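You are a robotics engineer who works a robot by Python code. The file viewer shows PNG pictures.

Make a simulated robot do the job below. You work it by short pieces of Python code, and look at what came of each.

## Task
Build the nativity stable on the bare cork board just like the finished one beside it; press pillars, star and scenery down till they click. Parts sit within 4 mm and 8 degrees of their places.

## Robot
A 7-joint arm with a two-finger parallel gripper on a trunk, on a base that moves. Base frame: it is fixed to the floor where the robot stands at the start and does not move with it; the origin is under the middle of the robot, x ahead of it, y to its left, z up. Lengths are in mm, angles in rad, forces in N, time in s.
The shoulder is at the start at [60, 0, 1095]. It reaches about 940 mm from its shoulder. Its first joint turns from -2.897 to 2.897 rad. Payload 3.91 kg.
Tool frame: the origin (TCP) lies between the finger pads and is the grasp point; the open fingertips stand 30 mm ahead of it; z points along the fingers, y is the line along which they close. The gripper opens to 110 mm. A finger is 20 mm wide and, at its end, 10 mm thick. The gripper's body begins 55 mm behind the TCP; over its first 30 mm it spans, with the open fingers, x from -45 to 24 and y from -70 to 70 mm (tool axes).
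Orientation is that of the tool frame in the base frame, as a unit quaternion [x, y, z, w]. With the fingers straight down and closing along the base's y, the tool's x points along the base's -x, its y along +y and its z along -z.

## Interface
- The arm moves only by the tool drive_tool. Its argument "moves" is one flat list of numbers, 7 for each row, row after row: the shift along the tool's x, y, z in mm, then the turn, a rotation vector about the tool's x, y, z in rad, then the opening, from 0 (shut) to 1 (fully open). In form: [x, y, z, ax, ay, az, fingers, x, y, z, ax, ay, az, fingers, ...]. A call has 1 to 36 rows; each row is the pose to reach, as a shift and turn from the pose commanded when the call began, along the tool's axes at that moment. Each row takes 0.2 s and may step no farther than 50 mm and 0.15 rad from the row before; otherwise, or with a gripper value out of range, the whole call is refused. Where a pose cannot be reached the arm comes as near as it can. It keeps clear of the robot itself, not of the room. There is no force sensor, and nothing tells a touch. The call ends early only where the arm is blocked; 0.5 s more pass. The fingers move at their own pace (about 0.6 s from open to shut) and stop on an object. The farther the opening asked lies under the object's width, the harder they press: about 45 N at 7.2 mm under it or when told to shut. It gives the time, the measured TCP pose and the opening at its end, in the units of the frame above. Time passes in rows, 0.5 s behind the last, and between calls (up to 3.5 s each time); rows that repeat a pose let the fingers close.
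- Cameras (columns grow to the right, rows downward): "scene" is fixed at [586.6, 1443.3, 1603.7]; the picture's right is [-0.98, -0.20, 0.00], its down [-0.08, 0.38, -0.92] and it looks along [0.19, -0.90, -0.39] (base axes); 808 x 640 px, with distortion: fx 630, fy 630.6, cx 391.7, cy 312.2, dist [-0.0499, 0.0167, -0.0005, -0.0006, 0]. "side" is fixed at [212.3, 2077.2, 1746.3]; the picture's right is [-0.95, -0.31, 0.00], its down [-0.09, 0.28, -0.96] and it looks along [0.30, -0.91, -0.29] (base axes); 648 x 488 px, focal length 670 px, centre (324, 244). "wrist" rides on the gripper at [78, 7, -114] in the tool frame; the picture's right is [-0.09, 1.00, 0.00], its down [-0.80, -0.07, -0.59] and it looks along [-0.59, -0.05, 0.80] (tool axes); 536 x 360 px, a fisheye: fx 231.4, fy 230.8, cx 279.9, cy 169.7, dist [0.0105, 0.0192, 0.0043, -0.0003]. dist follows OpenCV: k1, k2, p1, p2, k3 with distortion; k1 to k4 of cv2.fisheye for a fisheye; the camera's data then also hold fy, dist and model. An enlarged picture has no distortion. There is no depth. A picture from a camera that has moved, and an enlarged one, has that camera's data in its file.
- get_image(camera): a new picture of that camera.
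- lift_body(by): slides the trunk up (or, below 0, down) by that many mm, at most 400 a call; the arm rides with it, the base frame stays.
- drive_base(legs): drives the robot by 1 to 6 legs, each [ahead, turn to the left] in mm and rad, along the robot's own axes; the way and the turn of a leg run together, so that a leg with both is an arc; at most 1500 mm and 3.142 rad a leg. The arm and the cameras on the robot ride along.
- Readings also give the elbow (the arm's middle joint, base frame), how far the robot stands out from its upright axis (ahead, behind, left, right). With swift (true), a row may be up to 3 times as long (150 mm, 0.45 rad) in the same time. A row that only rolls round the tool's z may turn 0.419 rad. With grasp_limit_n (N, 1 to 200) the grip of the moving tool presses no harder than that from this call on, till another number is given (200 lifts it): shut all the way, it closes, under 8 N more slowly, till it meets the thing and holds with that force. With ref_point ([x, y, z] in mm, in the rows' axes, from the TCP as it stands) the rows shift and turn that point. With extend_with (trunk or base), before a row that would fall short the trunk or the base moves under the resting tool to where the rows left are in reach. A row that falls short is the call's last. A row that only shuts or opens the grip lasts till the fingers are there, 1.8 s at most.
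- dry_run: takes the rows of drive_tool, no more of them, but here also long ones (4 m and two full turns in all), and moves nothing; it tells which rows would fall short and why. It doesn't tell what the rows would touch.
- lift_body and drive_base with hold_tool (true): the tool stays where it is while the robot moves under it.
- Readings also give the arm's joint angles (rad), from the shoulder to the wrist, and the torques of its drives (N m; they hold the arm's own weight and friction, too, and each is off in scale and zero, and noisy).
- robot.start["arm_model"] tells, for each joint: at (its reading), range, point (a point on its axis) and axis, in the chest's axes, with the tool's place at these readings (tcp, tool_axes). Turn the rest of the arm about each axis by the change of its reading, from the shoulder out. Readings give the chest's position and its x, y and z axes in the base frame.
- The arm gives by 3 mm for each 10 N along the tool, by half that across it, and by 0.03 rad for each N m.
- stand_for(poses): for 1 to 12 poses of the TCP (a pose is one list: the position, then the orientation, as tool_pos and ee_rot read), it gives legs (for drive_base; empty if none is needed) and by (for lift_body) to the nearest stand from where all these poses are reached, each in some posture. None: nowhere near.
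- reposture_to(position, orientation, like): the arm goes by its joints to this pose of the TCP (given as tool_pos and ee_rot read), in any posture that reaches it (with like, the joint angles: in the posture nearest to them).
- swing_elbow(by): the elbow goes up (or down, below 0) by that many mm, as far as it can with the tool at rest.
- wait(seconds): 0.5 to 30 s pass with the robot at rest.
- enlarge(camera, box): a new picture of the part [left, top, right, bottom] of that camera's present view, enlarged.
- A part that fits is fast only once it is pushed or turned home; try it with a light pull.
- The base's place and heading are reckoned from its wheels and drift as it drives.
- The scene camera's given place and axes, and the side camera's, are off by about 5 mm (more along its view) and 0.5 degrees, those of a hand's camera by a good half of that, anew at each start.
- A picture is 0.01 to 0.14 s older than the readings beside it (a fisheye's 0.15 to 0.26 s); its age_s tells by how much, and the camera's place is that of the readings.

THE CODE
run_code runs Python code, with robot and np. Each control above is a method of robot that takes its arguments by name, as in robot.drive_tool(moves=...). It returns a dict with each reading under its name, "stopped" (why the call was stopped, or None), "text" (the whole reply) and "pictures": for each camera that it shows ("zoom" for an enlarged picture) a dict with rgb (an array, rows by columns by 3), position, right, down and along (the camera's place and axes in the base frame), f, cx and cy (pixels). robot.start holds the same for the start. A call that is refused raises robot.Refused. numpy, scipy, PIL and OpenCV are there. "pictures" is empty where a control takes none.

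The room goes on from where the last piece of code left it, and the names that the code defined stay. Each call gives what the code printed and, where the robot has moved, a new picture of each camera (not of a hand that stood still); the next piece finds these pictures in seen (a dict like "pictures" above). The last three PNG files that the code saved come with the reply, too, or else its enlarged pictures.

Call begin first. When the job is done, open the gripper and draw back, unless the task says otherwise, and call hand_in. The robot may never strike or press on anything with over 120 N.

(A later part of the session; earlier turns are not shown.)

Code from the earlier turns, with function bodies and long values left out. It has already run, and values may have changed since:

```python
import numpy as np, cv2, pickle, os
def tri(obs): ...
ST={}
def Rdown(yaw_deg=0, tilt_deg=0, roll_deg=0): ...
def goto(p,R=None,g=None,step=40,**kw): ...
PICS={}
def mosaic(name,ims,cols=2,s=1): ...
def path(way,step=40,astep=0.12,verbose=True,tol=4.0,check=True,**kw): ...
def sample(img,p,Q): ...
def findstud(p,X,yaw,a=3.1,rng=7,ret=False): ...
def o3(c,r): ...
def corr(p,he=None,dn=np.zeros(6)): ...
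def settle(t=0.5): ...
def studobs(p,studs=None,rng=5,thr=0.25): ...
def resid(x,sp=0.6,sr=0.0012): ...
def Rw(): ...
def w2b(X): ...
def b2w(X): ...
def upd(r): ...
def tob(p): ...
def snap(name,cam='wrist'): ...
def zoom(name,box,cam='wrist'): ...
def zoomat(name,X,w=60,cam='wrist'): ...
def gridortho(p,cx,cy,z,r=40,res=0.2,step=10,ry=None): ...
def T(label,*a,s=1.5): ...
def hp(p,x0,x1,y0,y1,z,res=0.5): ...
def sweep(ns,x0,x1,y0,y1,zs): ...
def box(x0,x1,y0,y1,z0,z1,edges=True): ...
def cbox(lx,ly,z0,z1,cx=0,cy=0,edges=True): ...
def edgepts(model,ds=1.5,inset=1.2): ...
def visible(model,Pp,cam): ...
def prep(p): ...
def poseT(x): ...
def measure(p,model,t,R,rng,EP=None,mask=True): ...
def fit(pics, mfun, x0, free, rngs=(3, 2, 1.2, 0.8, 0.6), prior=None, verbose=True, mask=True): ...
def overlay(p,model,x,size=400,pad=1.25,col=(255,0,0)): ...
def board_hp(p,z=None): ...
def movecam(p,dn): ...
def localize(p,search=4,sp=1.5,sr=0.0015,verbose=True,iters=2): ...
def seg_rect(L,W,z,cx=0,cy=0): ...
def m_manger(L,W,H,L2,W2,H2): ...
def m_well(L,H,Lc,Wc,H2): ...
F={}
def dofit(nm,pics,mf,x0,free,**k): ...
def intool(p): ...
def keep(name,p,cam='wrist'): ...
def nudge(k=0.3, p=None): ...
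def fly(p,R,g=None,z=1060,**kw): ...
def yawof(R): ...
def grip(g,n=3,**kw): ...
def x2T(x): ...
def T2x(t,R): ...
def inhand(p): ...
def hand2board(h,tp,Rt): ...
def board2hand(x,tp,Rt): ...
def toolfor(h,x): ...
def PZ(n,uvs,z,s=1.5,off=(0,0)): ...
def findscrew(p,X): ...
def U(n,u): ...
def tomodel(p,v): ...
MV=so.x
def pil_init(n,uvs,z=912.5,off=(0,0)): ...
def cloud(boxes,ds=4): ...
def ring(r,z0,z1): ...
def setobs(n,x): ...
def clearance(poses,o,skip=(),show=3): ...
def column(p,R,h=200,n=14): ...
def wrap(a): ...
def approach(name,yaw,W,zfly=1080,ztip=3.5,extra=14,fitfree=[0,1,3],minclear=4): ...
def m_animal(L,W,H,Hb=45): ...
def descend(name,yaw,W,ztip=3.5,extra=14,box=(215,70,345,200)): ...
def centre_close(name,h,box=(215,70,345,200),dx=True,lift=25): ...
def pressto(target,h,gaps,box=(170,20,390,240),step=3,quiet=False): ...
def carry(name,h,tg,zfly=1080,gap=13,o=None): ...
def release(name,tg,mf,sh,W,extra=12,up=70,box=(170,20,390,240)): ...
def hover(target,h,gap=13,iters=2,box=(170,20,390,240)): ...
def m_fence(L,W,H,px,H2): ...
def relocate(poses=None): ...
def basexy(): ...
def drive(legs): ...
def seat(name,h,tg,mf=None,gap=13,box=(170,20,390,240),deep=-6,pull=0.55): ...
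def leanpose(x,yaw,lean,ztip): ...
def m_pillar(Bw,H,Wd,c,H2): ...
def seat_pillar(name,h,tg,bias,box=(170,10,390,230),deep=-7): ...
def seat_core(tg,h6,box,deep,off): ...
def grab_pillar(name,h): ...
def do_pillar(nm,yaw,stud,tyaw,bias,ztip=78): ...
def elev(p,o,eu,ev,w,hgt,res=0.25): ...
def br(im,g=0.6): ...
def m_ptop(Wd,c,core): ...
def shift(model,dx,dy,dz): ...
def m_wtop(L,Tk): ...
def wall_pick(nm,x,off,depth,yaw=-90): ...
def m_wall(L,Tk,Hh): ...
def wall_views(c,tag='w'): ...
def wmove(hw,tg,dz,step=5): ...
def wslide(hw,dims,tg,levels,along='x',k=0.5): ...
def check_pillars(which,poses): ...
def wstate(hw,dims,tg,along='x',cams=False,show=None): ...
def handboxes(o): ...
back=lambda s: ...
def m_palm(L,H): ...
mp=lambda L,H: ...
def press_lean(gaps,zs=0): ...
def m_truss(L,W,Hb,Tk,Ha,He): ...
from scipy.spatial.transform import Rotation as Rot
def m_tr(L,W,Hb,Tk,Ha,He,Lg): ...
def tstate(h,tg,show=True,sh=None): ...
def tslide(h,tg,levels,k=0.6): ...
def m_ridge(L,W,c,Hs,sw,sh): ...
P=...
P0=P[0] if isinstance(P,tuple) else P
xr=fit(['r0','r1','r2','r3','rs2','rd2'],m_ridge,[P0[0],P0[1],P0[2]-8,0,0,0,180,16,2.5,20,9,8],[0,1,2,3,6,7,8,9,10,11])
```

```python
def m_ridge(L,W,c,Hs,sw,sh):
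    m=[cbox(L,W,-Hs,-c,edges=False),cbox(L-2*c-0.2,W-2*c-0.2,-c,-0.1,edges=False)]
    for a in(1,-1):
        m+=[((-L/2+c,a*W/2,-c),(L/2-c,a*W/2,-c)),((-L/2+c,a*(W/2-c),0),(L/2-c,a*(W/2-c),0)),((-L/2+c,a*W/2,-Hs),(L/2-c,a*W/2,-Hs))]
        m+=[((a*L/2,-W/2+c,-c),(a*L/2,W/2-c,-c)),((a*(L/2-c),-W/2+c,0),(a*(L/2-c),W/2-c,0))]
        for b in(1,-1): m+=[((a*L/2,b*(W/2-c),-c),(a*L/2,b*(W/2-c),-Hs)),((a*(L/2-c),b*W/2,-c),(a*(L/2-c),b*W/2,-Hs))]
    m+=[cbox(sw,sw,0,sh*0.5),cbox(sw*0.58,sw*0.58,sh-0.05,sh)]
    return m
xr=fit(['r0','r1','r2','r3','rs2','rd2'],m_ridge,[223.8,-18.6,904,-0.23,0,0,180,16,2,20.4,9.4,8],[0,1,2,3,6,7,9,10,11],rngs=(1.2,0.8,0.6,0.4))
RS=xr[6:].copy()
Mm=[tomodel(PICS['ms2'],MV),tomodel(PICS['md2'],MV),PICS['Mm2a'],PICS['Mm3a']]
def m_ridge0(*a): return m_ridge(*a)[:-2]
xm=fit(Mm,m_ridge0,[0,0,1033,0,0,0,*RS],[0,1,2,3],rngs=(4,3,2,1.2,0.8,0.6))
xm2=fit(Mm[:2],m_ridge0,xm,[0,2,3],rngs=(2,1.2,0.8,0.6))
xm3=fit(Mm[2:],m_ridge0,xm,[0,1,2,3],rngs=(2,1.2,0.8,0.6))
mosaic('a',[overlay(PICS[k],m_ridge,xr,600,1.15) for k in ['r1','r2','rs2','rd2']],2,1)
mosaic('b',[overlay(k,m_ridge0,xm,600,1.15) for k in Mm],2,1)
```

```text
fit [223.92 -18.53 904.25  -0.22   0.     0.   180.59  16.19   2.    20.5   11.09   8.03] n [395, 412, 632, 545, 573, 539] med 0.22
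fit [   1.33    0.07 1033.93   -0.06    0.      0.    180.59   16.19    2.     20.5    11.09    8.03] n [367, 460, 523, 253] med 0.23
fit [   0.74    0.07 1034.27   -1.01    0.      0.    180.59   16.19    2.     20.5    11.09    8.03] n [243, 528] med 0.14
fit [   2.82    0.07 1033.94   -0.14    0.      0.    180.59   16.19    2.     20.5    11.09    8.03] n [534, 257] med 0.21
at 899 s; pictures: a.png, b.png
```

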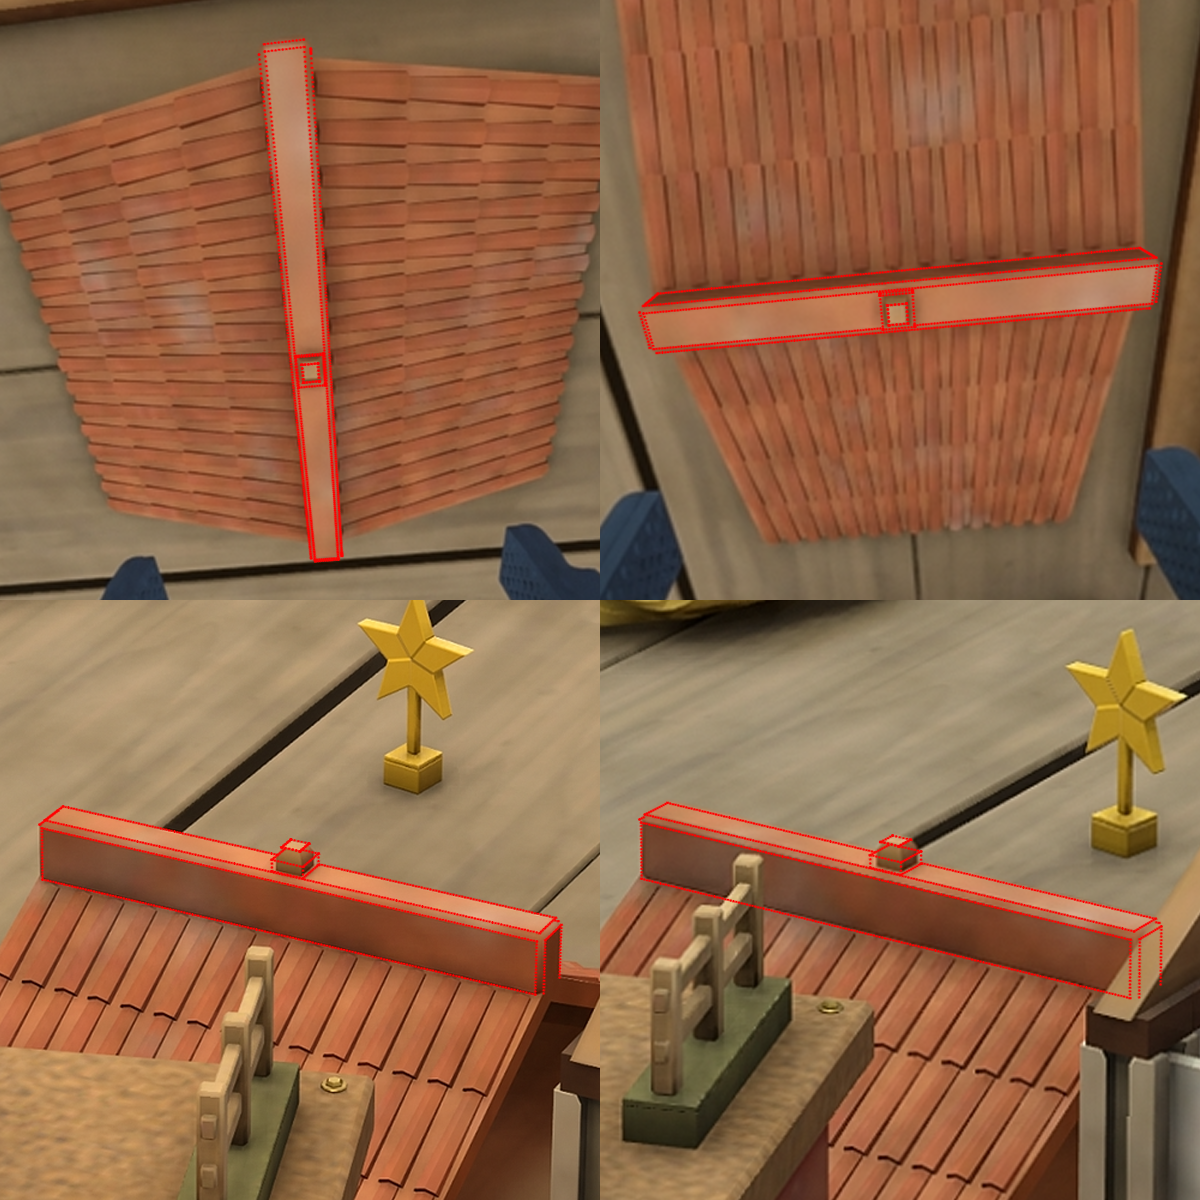

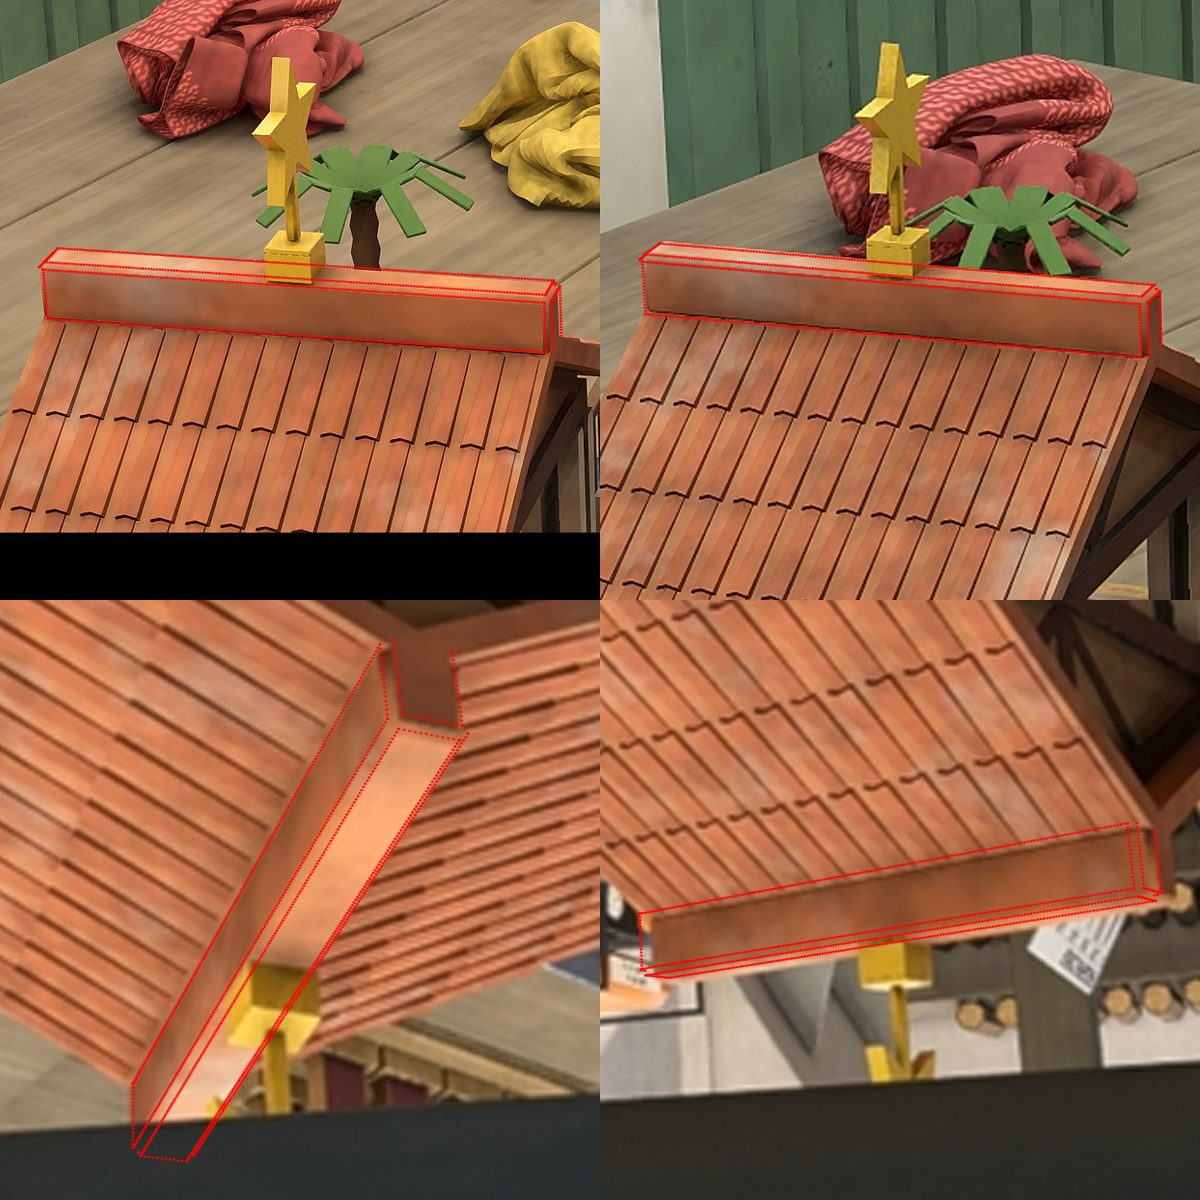

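```python
RS[4]=9.4
F['roof']=(m_ridge,np.array([*xr[:6],*RS]))
R=Rdown(xr[3]);gp=np.array([xr[0],xr[1],xr[2]+13])
clearance(column(gp,R,200,20),40,skip=['roof'])
path([([gp[0],gp[1],1080],R,38/110)],tol=8);goto(gp+[0,0,45],R,step=25);settle()
q=zoom('ra',[170,0,390,220]);nudge(1.0,q)
xw=fit([q],m_ridge,F['roof'][1],[0,1,3],rngs=(2,1.2,0.8,0.5));xw2=fit([q],m_ridge,xw,[0,1,2,3],rngs=(1.2,0.8,0.5))
gp=np.array([xw[0],xw[1]+0.3,xr[2]+14]);R=Rdown(xw[3])
goto(gp+[0,0,40],R,verbose=False);goto(gp,R,step=10);settle();q=zoom('rg',[170,0,390,220]);nudge(0.5,q)
h0=np.concatenate([board2hand(xw[:6],ST['cp'],ST['cR']),RS]);print(h0.round(2))
hg=fit([inhand(q)],m_ridge,h0,[0,1,3],rngs=(2,1.2,0.8,0.5));hg2=fit([inhand(q)],m_ridge,hg,[0,1,2,3],rngs=(1.2,0.8,0.5))
zoomat('rgs',[xw[0],xw[1],900],25,'scene')
mosaic('a',[overlay(PICS['ra'],m_ridge,xw,600,1.1),overlay(inhand(q),m_ridge,hg,600,1.1),'rg','rgs'],2,1)
```

```text
clear [('truss1', (49.8, 'cam')), ('wallB', (107.6, 'cam')), ('pil3', (120.7, 'cam'))]
t 901.8 p [ 222.761  -16.682 1078.707] err [-1.16   1.849 -1.293] rerr(deg) [0.21 0.14 0.28] open 38.0 q [0.072, 0.552, 0.054, 1.463, -0.028, 1.131, 0.003]
t 903.3 p [224.139 -16.413 960.007] err [ 0.218  2.117 -2.239] rerr(deg) [0.1  0.13 0.28] open 38.0 q [0.065, 0.696, 0.045, 1.58, -0.035, 0.871, 0.01]
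fit [224.01 -18.84 904.25  -0.13   0.     0.   180.59  16.19   2.    20.5    9.4    8.03] n [549] med 0.09
fit [224.04 -18.84 904.08  -0.13   0.     0.   180.59  16.19   2.    20.5    9.4    8.03] n [549] med 0.09
t 905.6 p [222.521 -18.093 918.707] err [-1.485  0.442  0.461] rerr(deg) [-0.33 -0.16  0.08] open 38.0 q [0.059, 0.759, 0.037, 1.597, -0.044, 0.785, 0.017]
[  0.18  -0.53 -14.3   -0.03   0.1    0.02 180.59  16.19   2.    20.5    9.4    8.03]
fit [ -0.19  -0.24 -14.3   -0.12   0.1    0.02 180.59  16.19   2.    20.5    9.4    8.03] n [412] med 0.07
fit [ -0.19  -0.24 -14.39  -0.12   0.1    0.02 180.59  16.19   2.    20.5    9.4    8.03] n [411] med 0.07
at 906 s; pictures: scene, wrist, side, a.png
```

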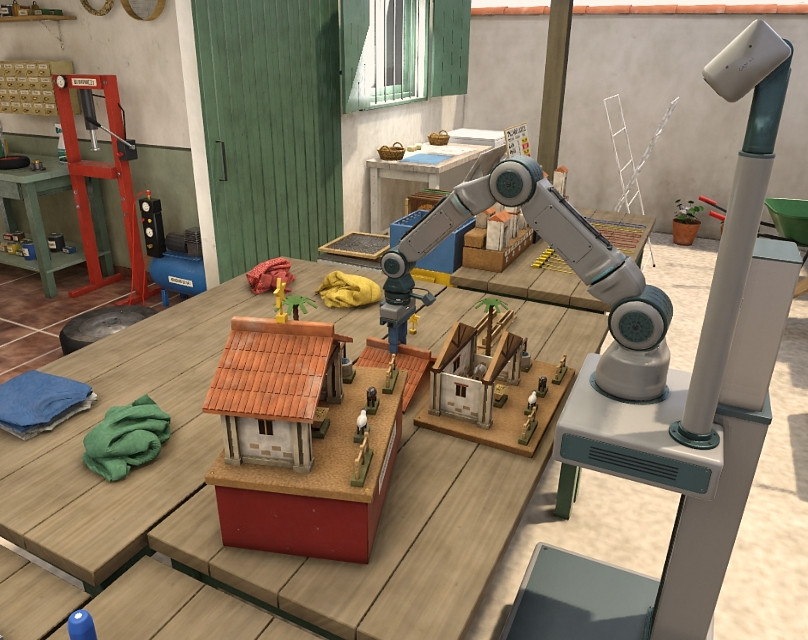

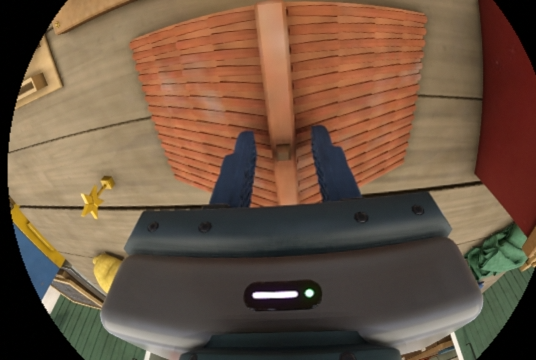

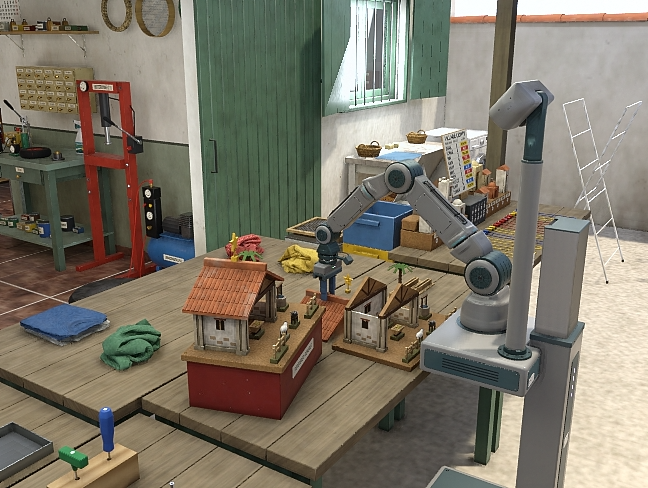

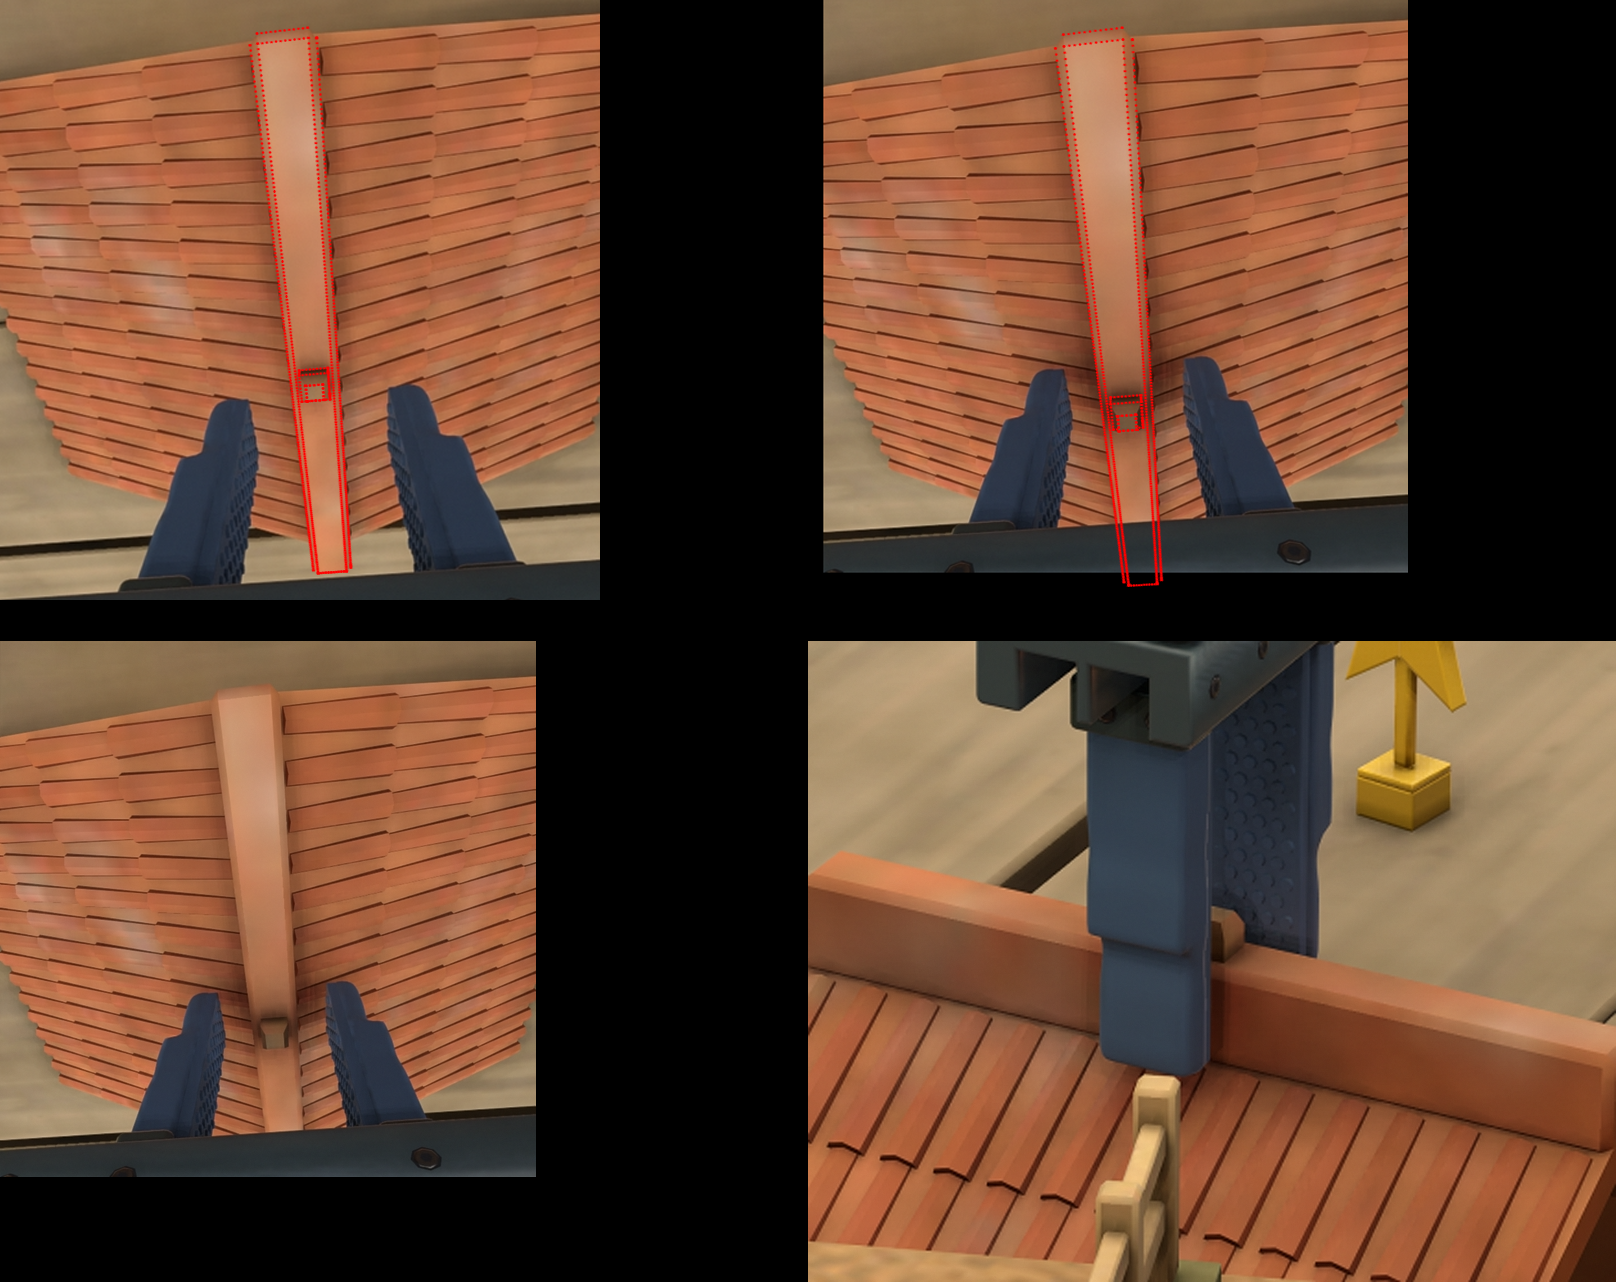

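```python
goto(ST['cp']+[0,0,-2],verbose=False)
grip(0,4,verbose=False);settle();q=zoom('rc',[170,0,390,220]);print('opening',ST['o'],ST['p'],ST['cp'],ST['r']['joint torques'])
h0=hg.copy();h0[2]+=2;h0[1]=-0.3
hc=fit([inhand(q)],m_ridge,h0,[0,1,2,3],rngs=(1.5,1,0.7,0.5))
goto(ST['cp']+[0,0,20],step=6);settle();q=zoom('rh',[170,0,390,220]);print('opening',ST['o'],ST['r']['joint torques'])
hh=fit([inhand(q)],m_ridge,hc,[0,1,2,3],rngs=(1.5,1,0.7,0.5));hh2=fit([inhand(q)],m_ridge,hh,[0,1,2,3,5],rngs=(1,0.7,0.5))
xb=np.concatenate([hand2board(hh[:6],q['tp'],Rot.from_quat(q['tq'])),RS]);print(xb[:6].round(2))
zoomat('rhs',xb[:3],48,'scene');zoomat('rhd',xb[:3],40,'side')
xf=fit(['rhs','rhd'],m_ridge0,xb,[0,2,5],rngs=(1.5,1,0.7,0.5))
mosaic('a',[overlay(inhand(q),m_ridge,hh,600,1.1),'rh',overlay(PICS['rhs'],m_ridge,xf,600,1.1),overlay(PICS['rhd'],m_ridge,xf,600,1.1)],2,1)
```

```text
opening 15.4 [222.618 -18.067 916.207] [223.82  -18.276 916.543] [0.69, -20.77, 0.9, -7.27, 0.14, 0.26, -0.15]
fit [  0.25  -0.39 -12.44  -0.08   0.1    0.02 180.59  16.19   2.    20.5    9.4    8.03] n [374] med 0.07
t 909.5 p [223.633 -19.14  935.807] err [-0.188 -0.863 -0.737] rerr(deg) [-0.13 -0.01  0.05] open 15.4 q [0.059, 0.73, 0.038, 1.593, -0.042, 0.819, 0.016]
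opening 15.4 [0.07, -21.65, 0.48, -7.88, -0.06, 0.01, -0.05]
fit [  0.25  -0.38 -12.37  -0.05   0.1    0.02 180.59  16.19   2.    20.5    9.4    8.03] n [364] med 0.07
fit [  0.15  -0.32 -11.58   0.02   0.1   -1.07 180.59  16.19   2.    20.5    9.4    8.03] n [357] med 0.07
[224.35 -19.6  923.99  -0.11  -0.15   0.02]
fit [224.52 -19.6  924.41  -0.11  -0.15  -0.01 180.59  16.19   2.    20.5    9.4    8.03] n [475, 463] med 0.15
at 910 s; pictures: scene, wrist, side, a.png
```

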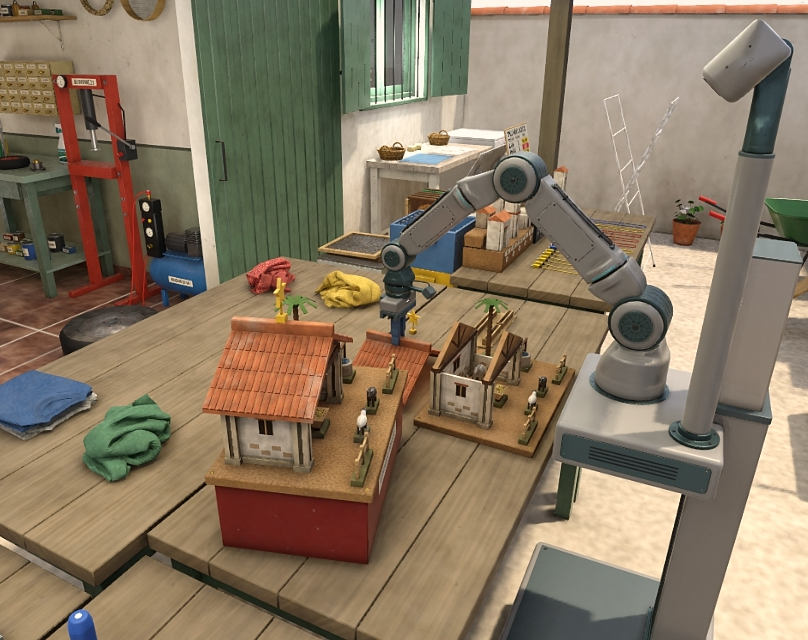

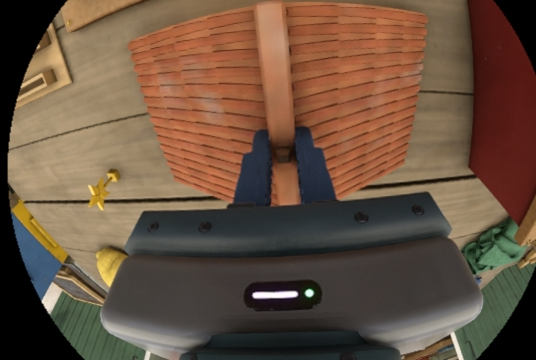

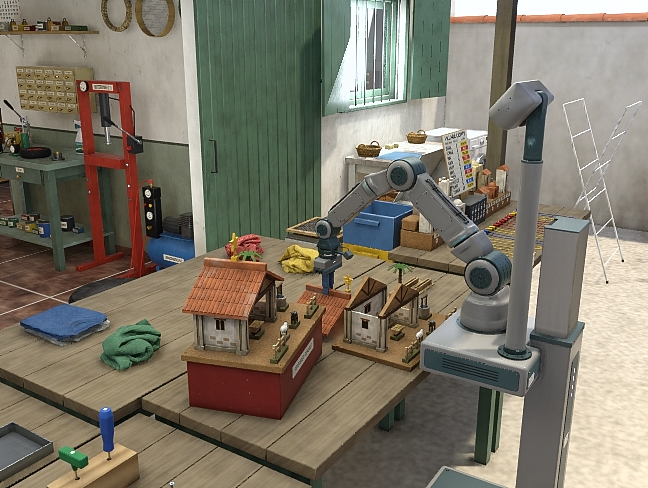

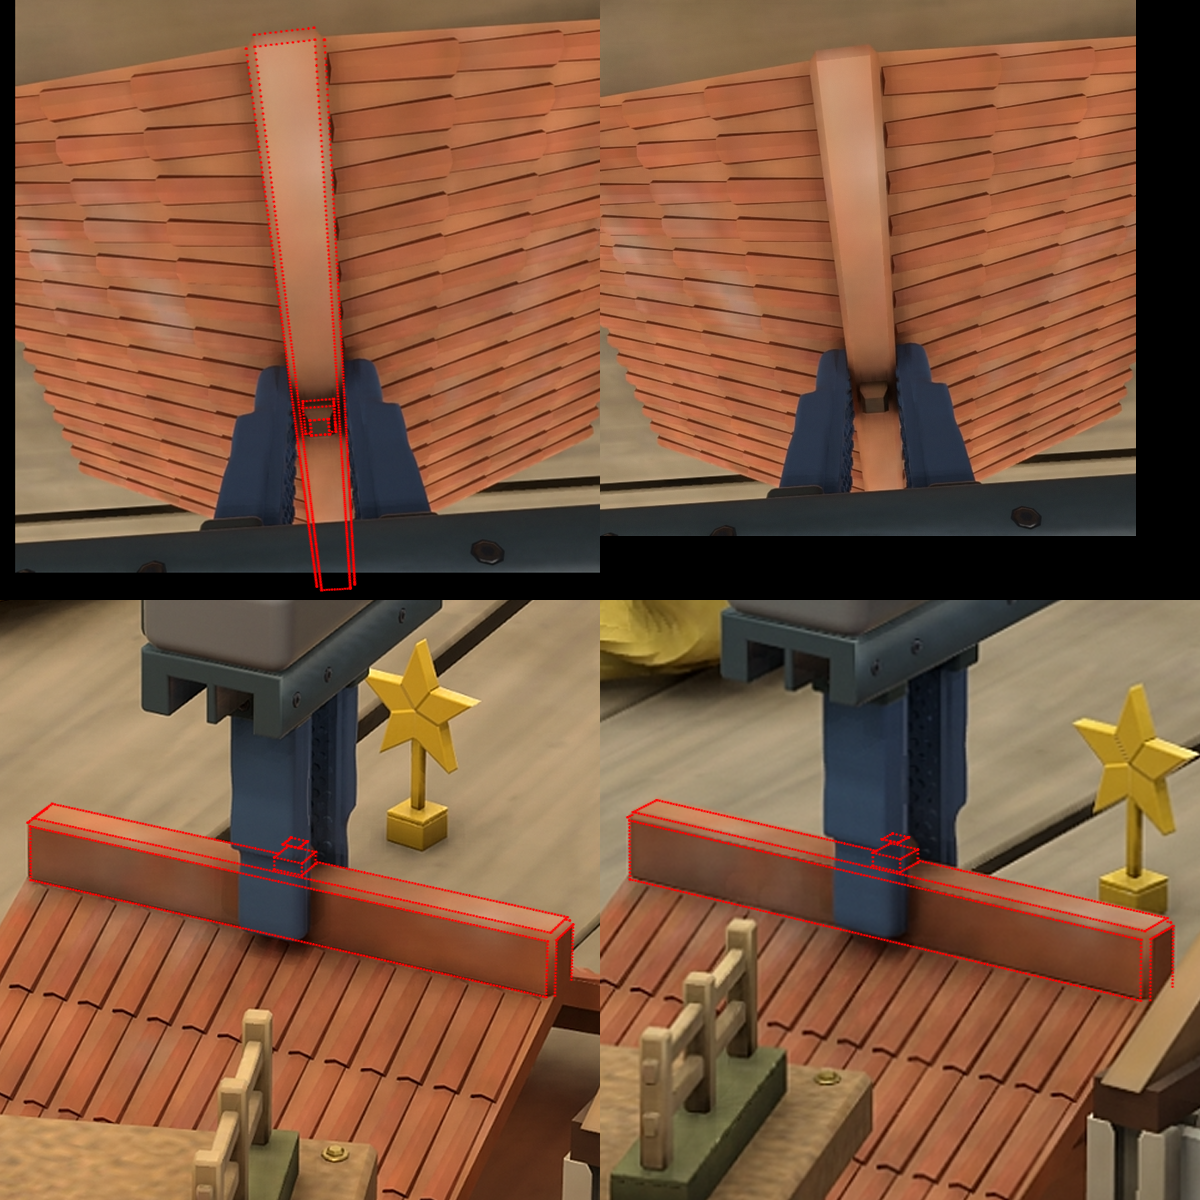

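```python
h=hh.copy();h[4]=0.1;h[5]=0.0
tg=np.array([0,0,1034.0,0,0,0.]);p_,R_=toolfor(h[:6],tg);print(p_)
c=ST['cp'].copy()
path([([c[0]+5,c[1],1150],ST['cR'],0),([150,0,1150],R_,0),([p_[0],p_[1],1150],R_,0)],tol=8,step=20)
goto(p_+[0,0,70],R_,step=15);settle()
zoom('wa',[130,0,430,200]);q=localize('wa')
xb=np.concatenate([hand2board(h[:6],q['tp'],Rot.from_quat(q['tq'])),RS]);print((xb[:6]-tg).round(2))
zoomat('rhs',xb[:3]-[0,0,50],80,'scene');zoomat('rhd',xb[:3]-[0,0,50],70,'side')
xf=fit(['rhs','rhd'],m_ridge0,xb,[0,2,5],rngs=(1.5,1,0.7,0.5))
mosaic('a',['wa','rhs','rhd'],2,1)
```

```text
[  -0.253    0.402 1046.374]
t 915.3 p [  -0.129    0.476 1149.907] err [ 0.124  0.075 -0.093] rerr(deg) [-0.13 -0.03 -0.1 ] open 15.4 q [0.042, -0.077, 0.051, 2.108, -0.002, 1.11, 0.028]
t 916.4 p [  -0.927    0.364 1115.807] err [-0.674 -0.037 -0.568] rerr(deg) [-0.13 -0.03 -0.1 ] open 15.4 q [0.04, -0.04, 0.052, 2.175, -0.003, 1.005, 0.031]
loc n 127 d [ 0.13 -0.02  0.28] [-0.05 -0.03 -0.01] med px 0.07
[-0.63  0.15 69.78 -0.08 -0.21 -0.05]
fit [  -0.83    0.15 1103.62   -0.08   -0.21   -0.08  180.59   16.19    2.     20.5     9.4     8.03] n [483, 381] med 0.1
at 917 s; pictures: scene, wrist, side, a.png
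```

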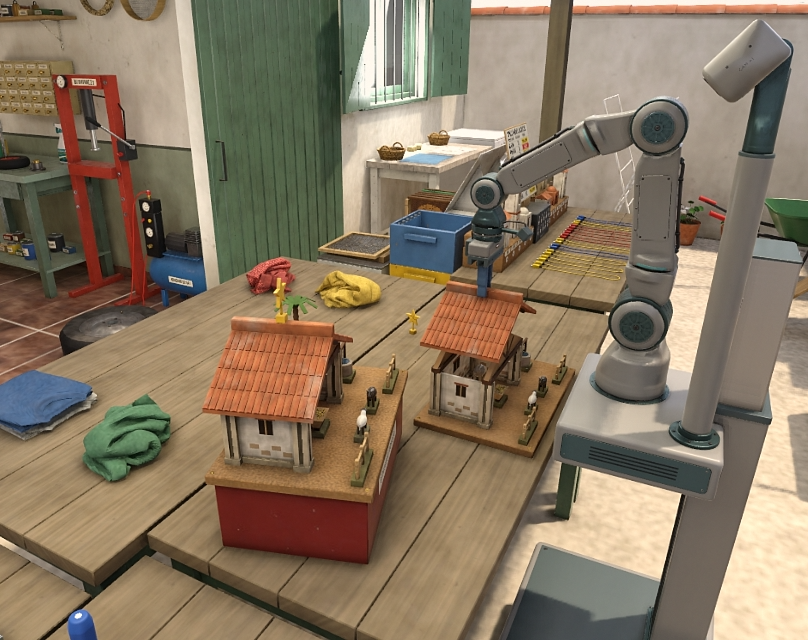

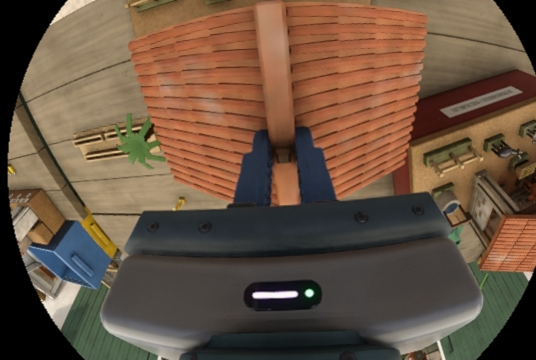

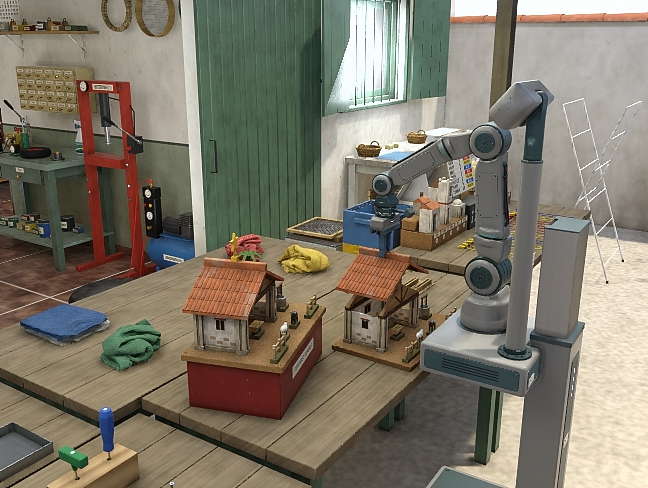

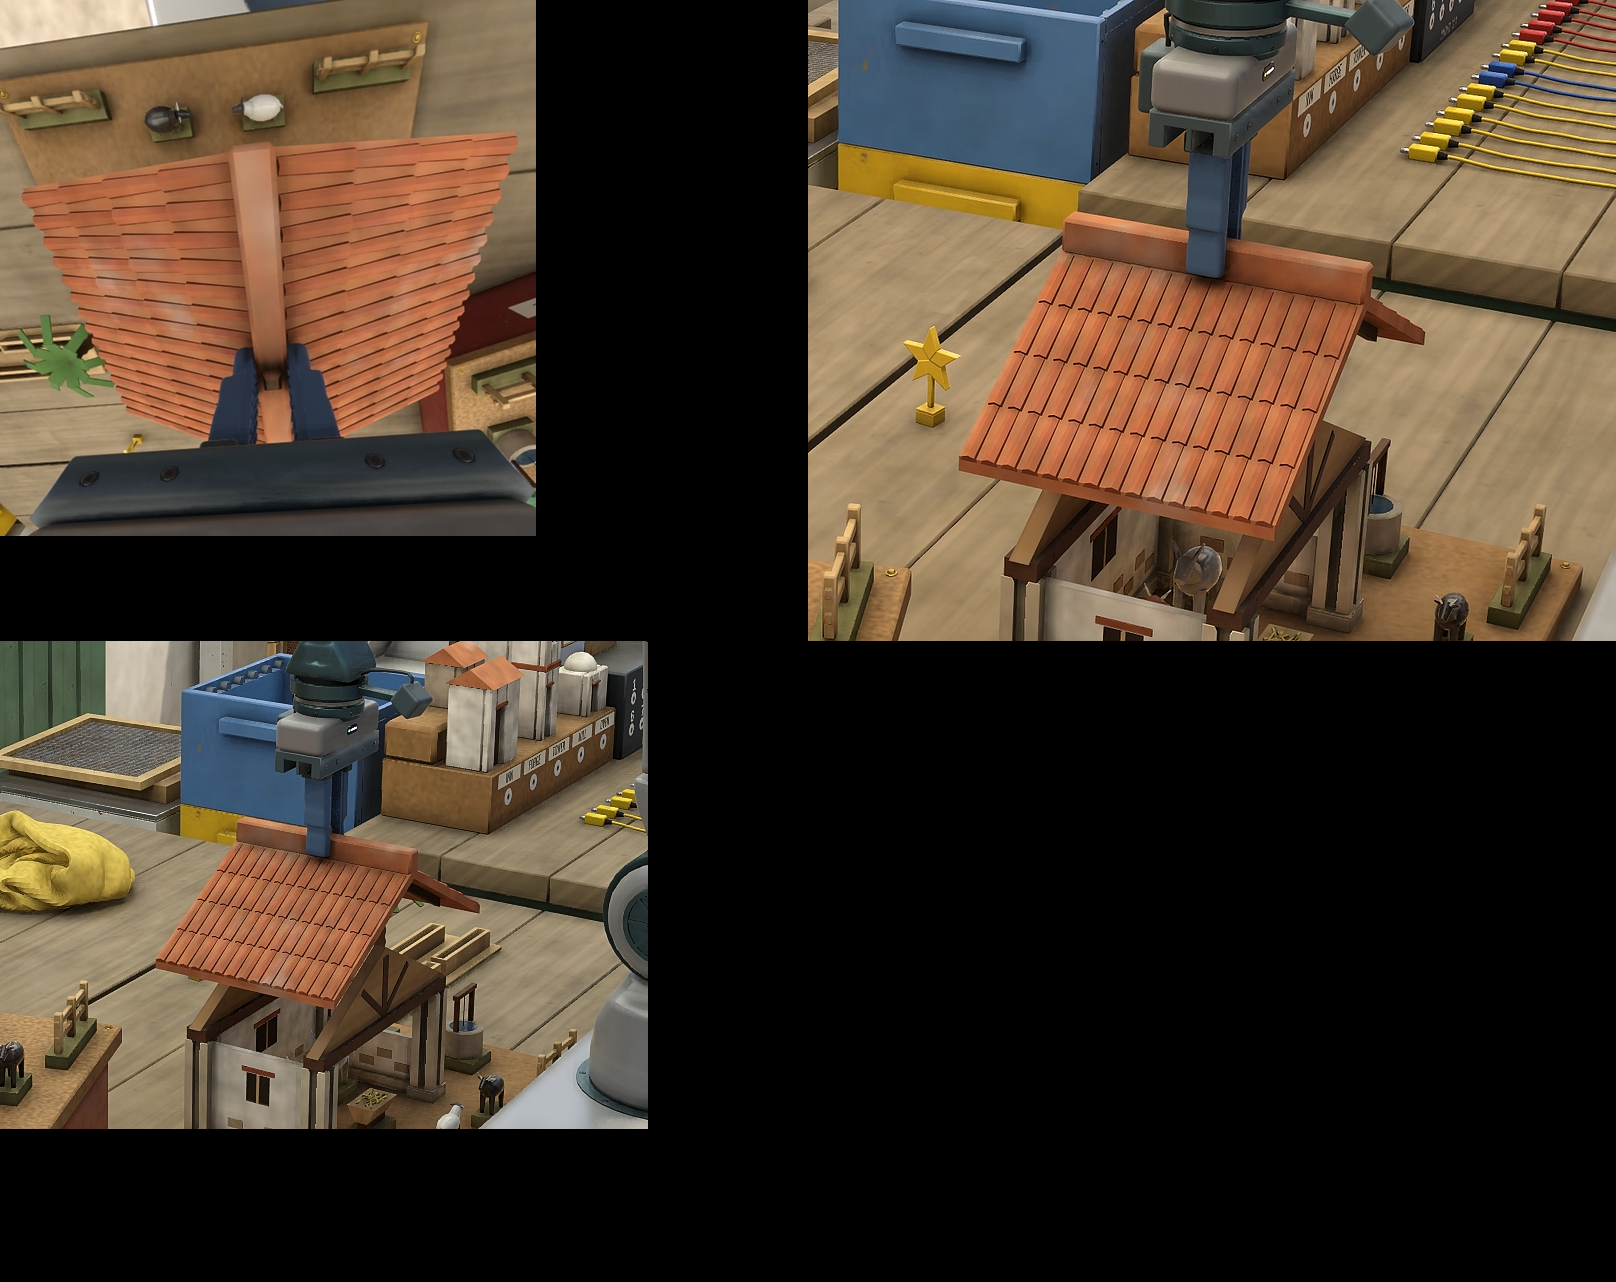

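```python
nudge(1.0,q)
RB=[130,0,430,200]
def rstate(h,tg,show=True):
    settle();zoom('wa',RB);q=localize('wa',verbose=False);assert q['loc']
    xb=np.concatenate([hand2board(h[:6],q['tp'],Rot.from_quat(q['tq'])),RS])
    hi=fit([inhand(zoom('rh',[170,0,390,220]))],m_ridge,np.concatenate([h[:6],RS]),[0,1,2,3],verbose=False,rngs=(1.5,1,0.6))
    zoomat('rhs',xb[:3]-[0,0,20],56,'scene');zoomat('rhd',xb[:3]-[0,0,20],50,'side')
    xf=fit(['rhs','rhd'],m_ridge0,xb,[0,2,5],verbose=False,rngs=(1.5,1,0.7,0.5))
    print('wrist',(xb[:6]-tg).round(2),'fixed',(xf[:6]-tg)[[0,2,5]].round(2),'inhand',hi[:4].round(2),'cmd-act z %.1f'%(ST['cp'][2]-q['tp'][2]))
    if show: mosaic('a',['rhs','rhd','wa'],2,1)
    return q,xb,xf
def rslide(h,tg,levels,k=0.6):
    for dz in levels:
        wmove(h[:6],tg,dz,step=4 if dz<25 else 10);q,xb,xf=rstate(h,tg)
        lag=q['tp'][2]-ST['cp'][2]
        if lag>1.3: print('BINDS or seated at',xb[2]-tg[2]);return False,q,xb
        cz=ST['cp'][2];nudge(k,q)
        if dz<4: ST['cp'][2]=cz
    return True,q,xb
ok,q,xb=rslide(h,tg,[45,25])
zoomat('u1',[-70,-70,1000],18,'side');zoomat('u2',[-70,-70,1000],22,'scene');zoom('u3',[90,70,210,190])
mosaic('b',['u1','u2','u3'],2,1)
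```

```text
wrist [ 0.57  0.25 45.96 -0.08  0.21  0.25] fixed [ 0.16 45.78  0.17] inhand [  0.21  -0.37 -12.6   -0.02] cmd-act z -1.0
wrist [ 0.09 -0.02 25.03 -0.1   0.23  0.2 ] fixed [-0.05 24.63  0.19] inhand [  0.21  -0.39 -12.68  -0.02] cmd-act z -0.0
at 920 s; pictures: scene, wrist, side, a.png, b.png
```

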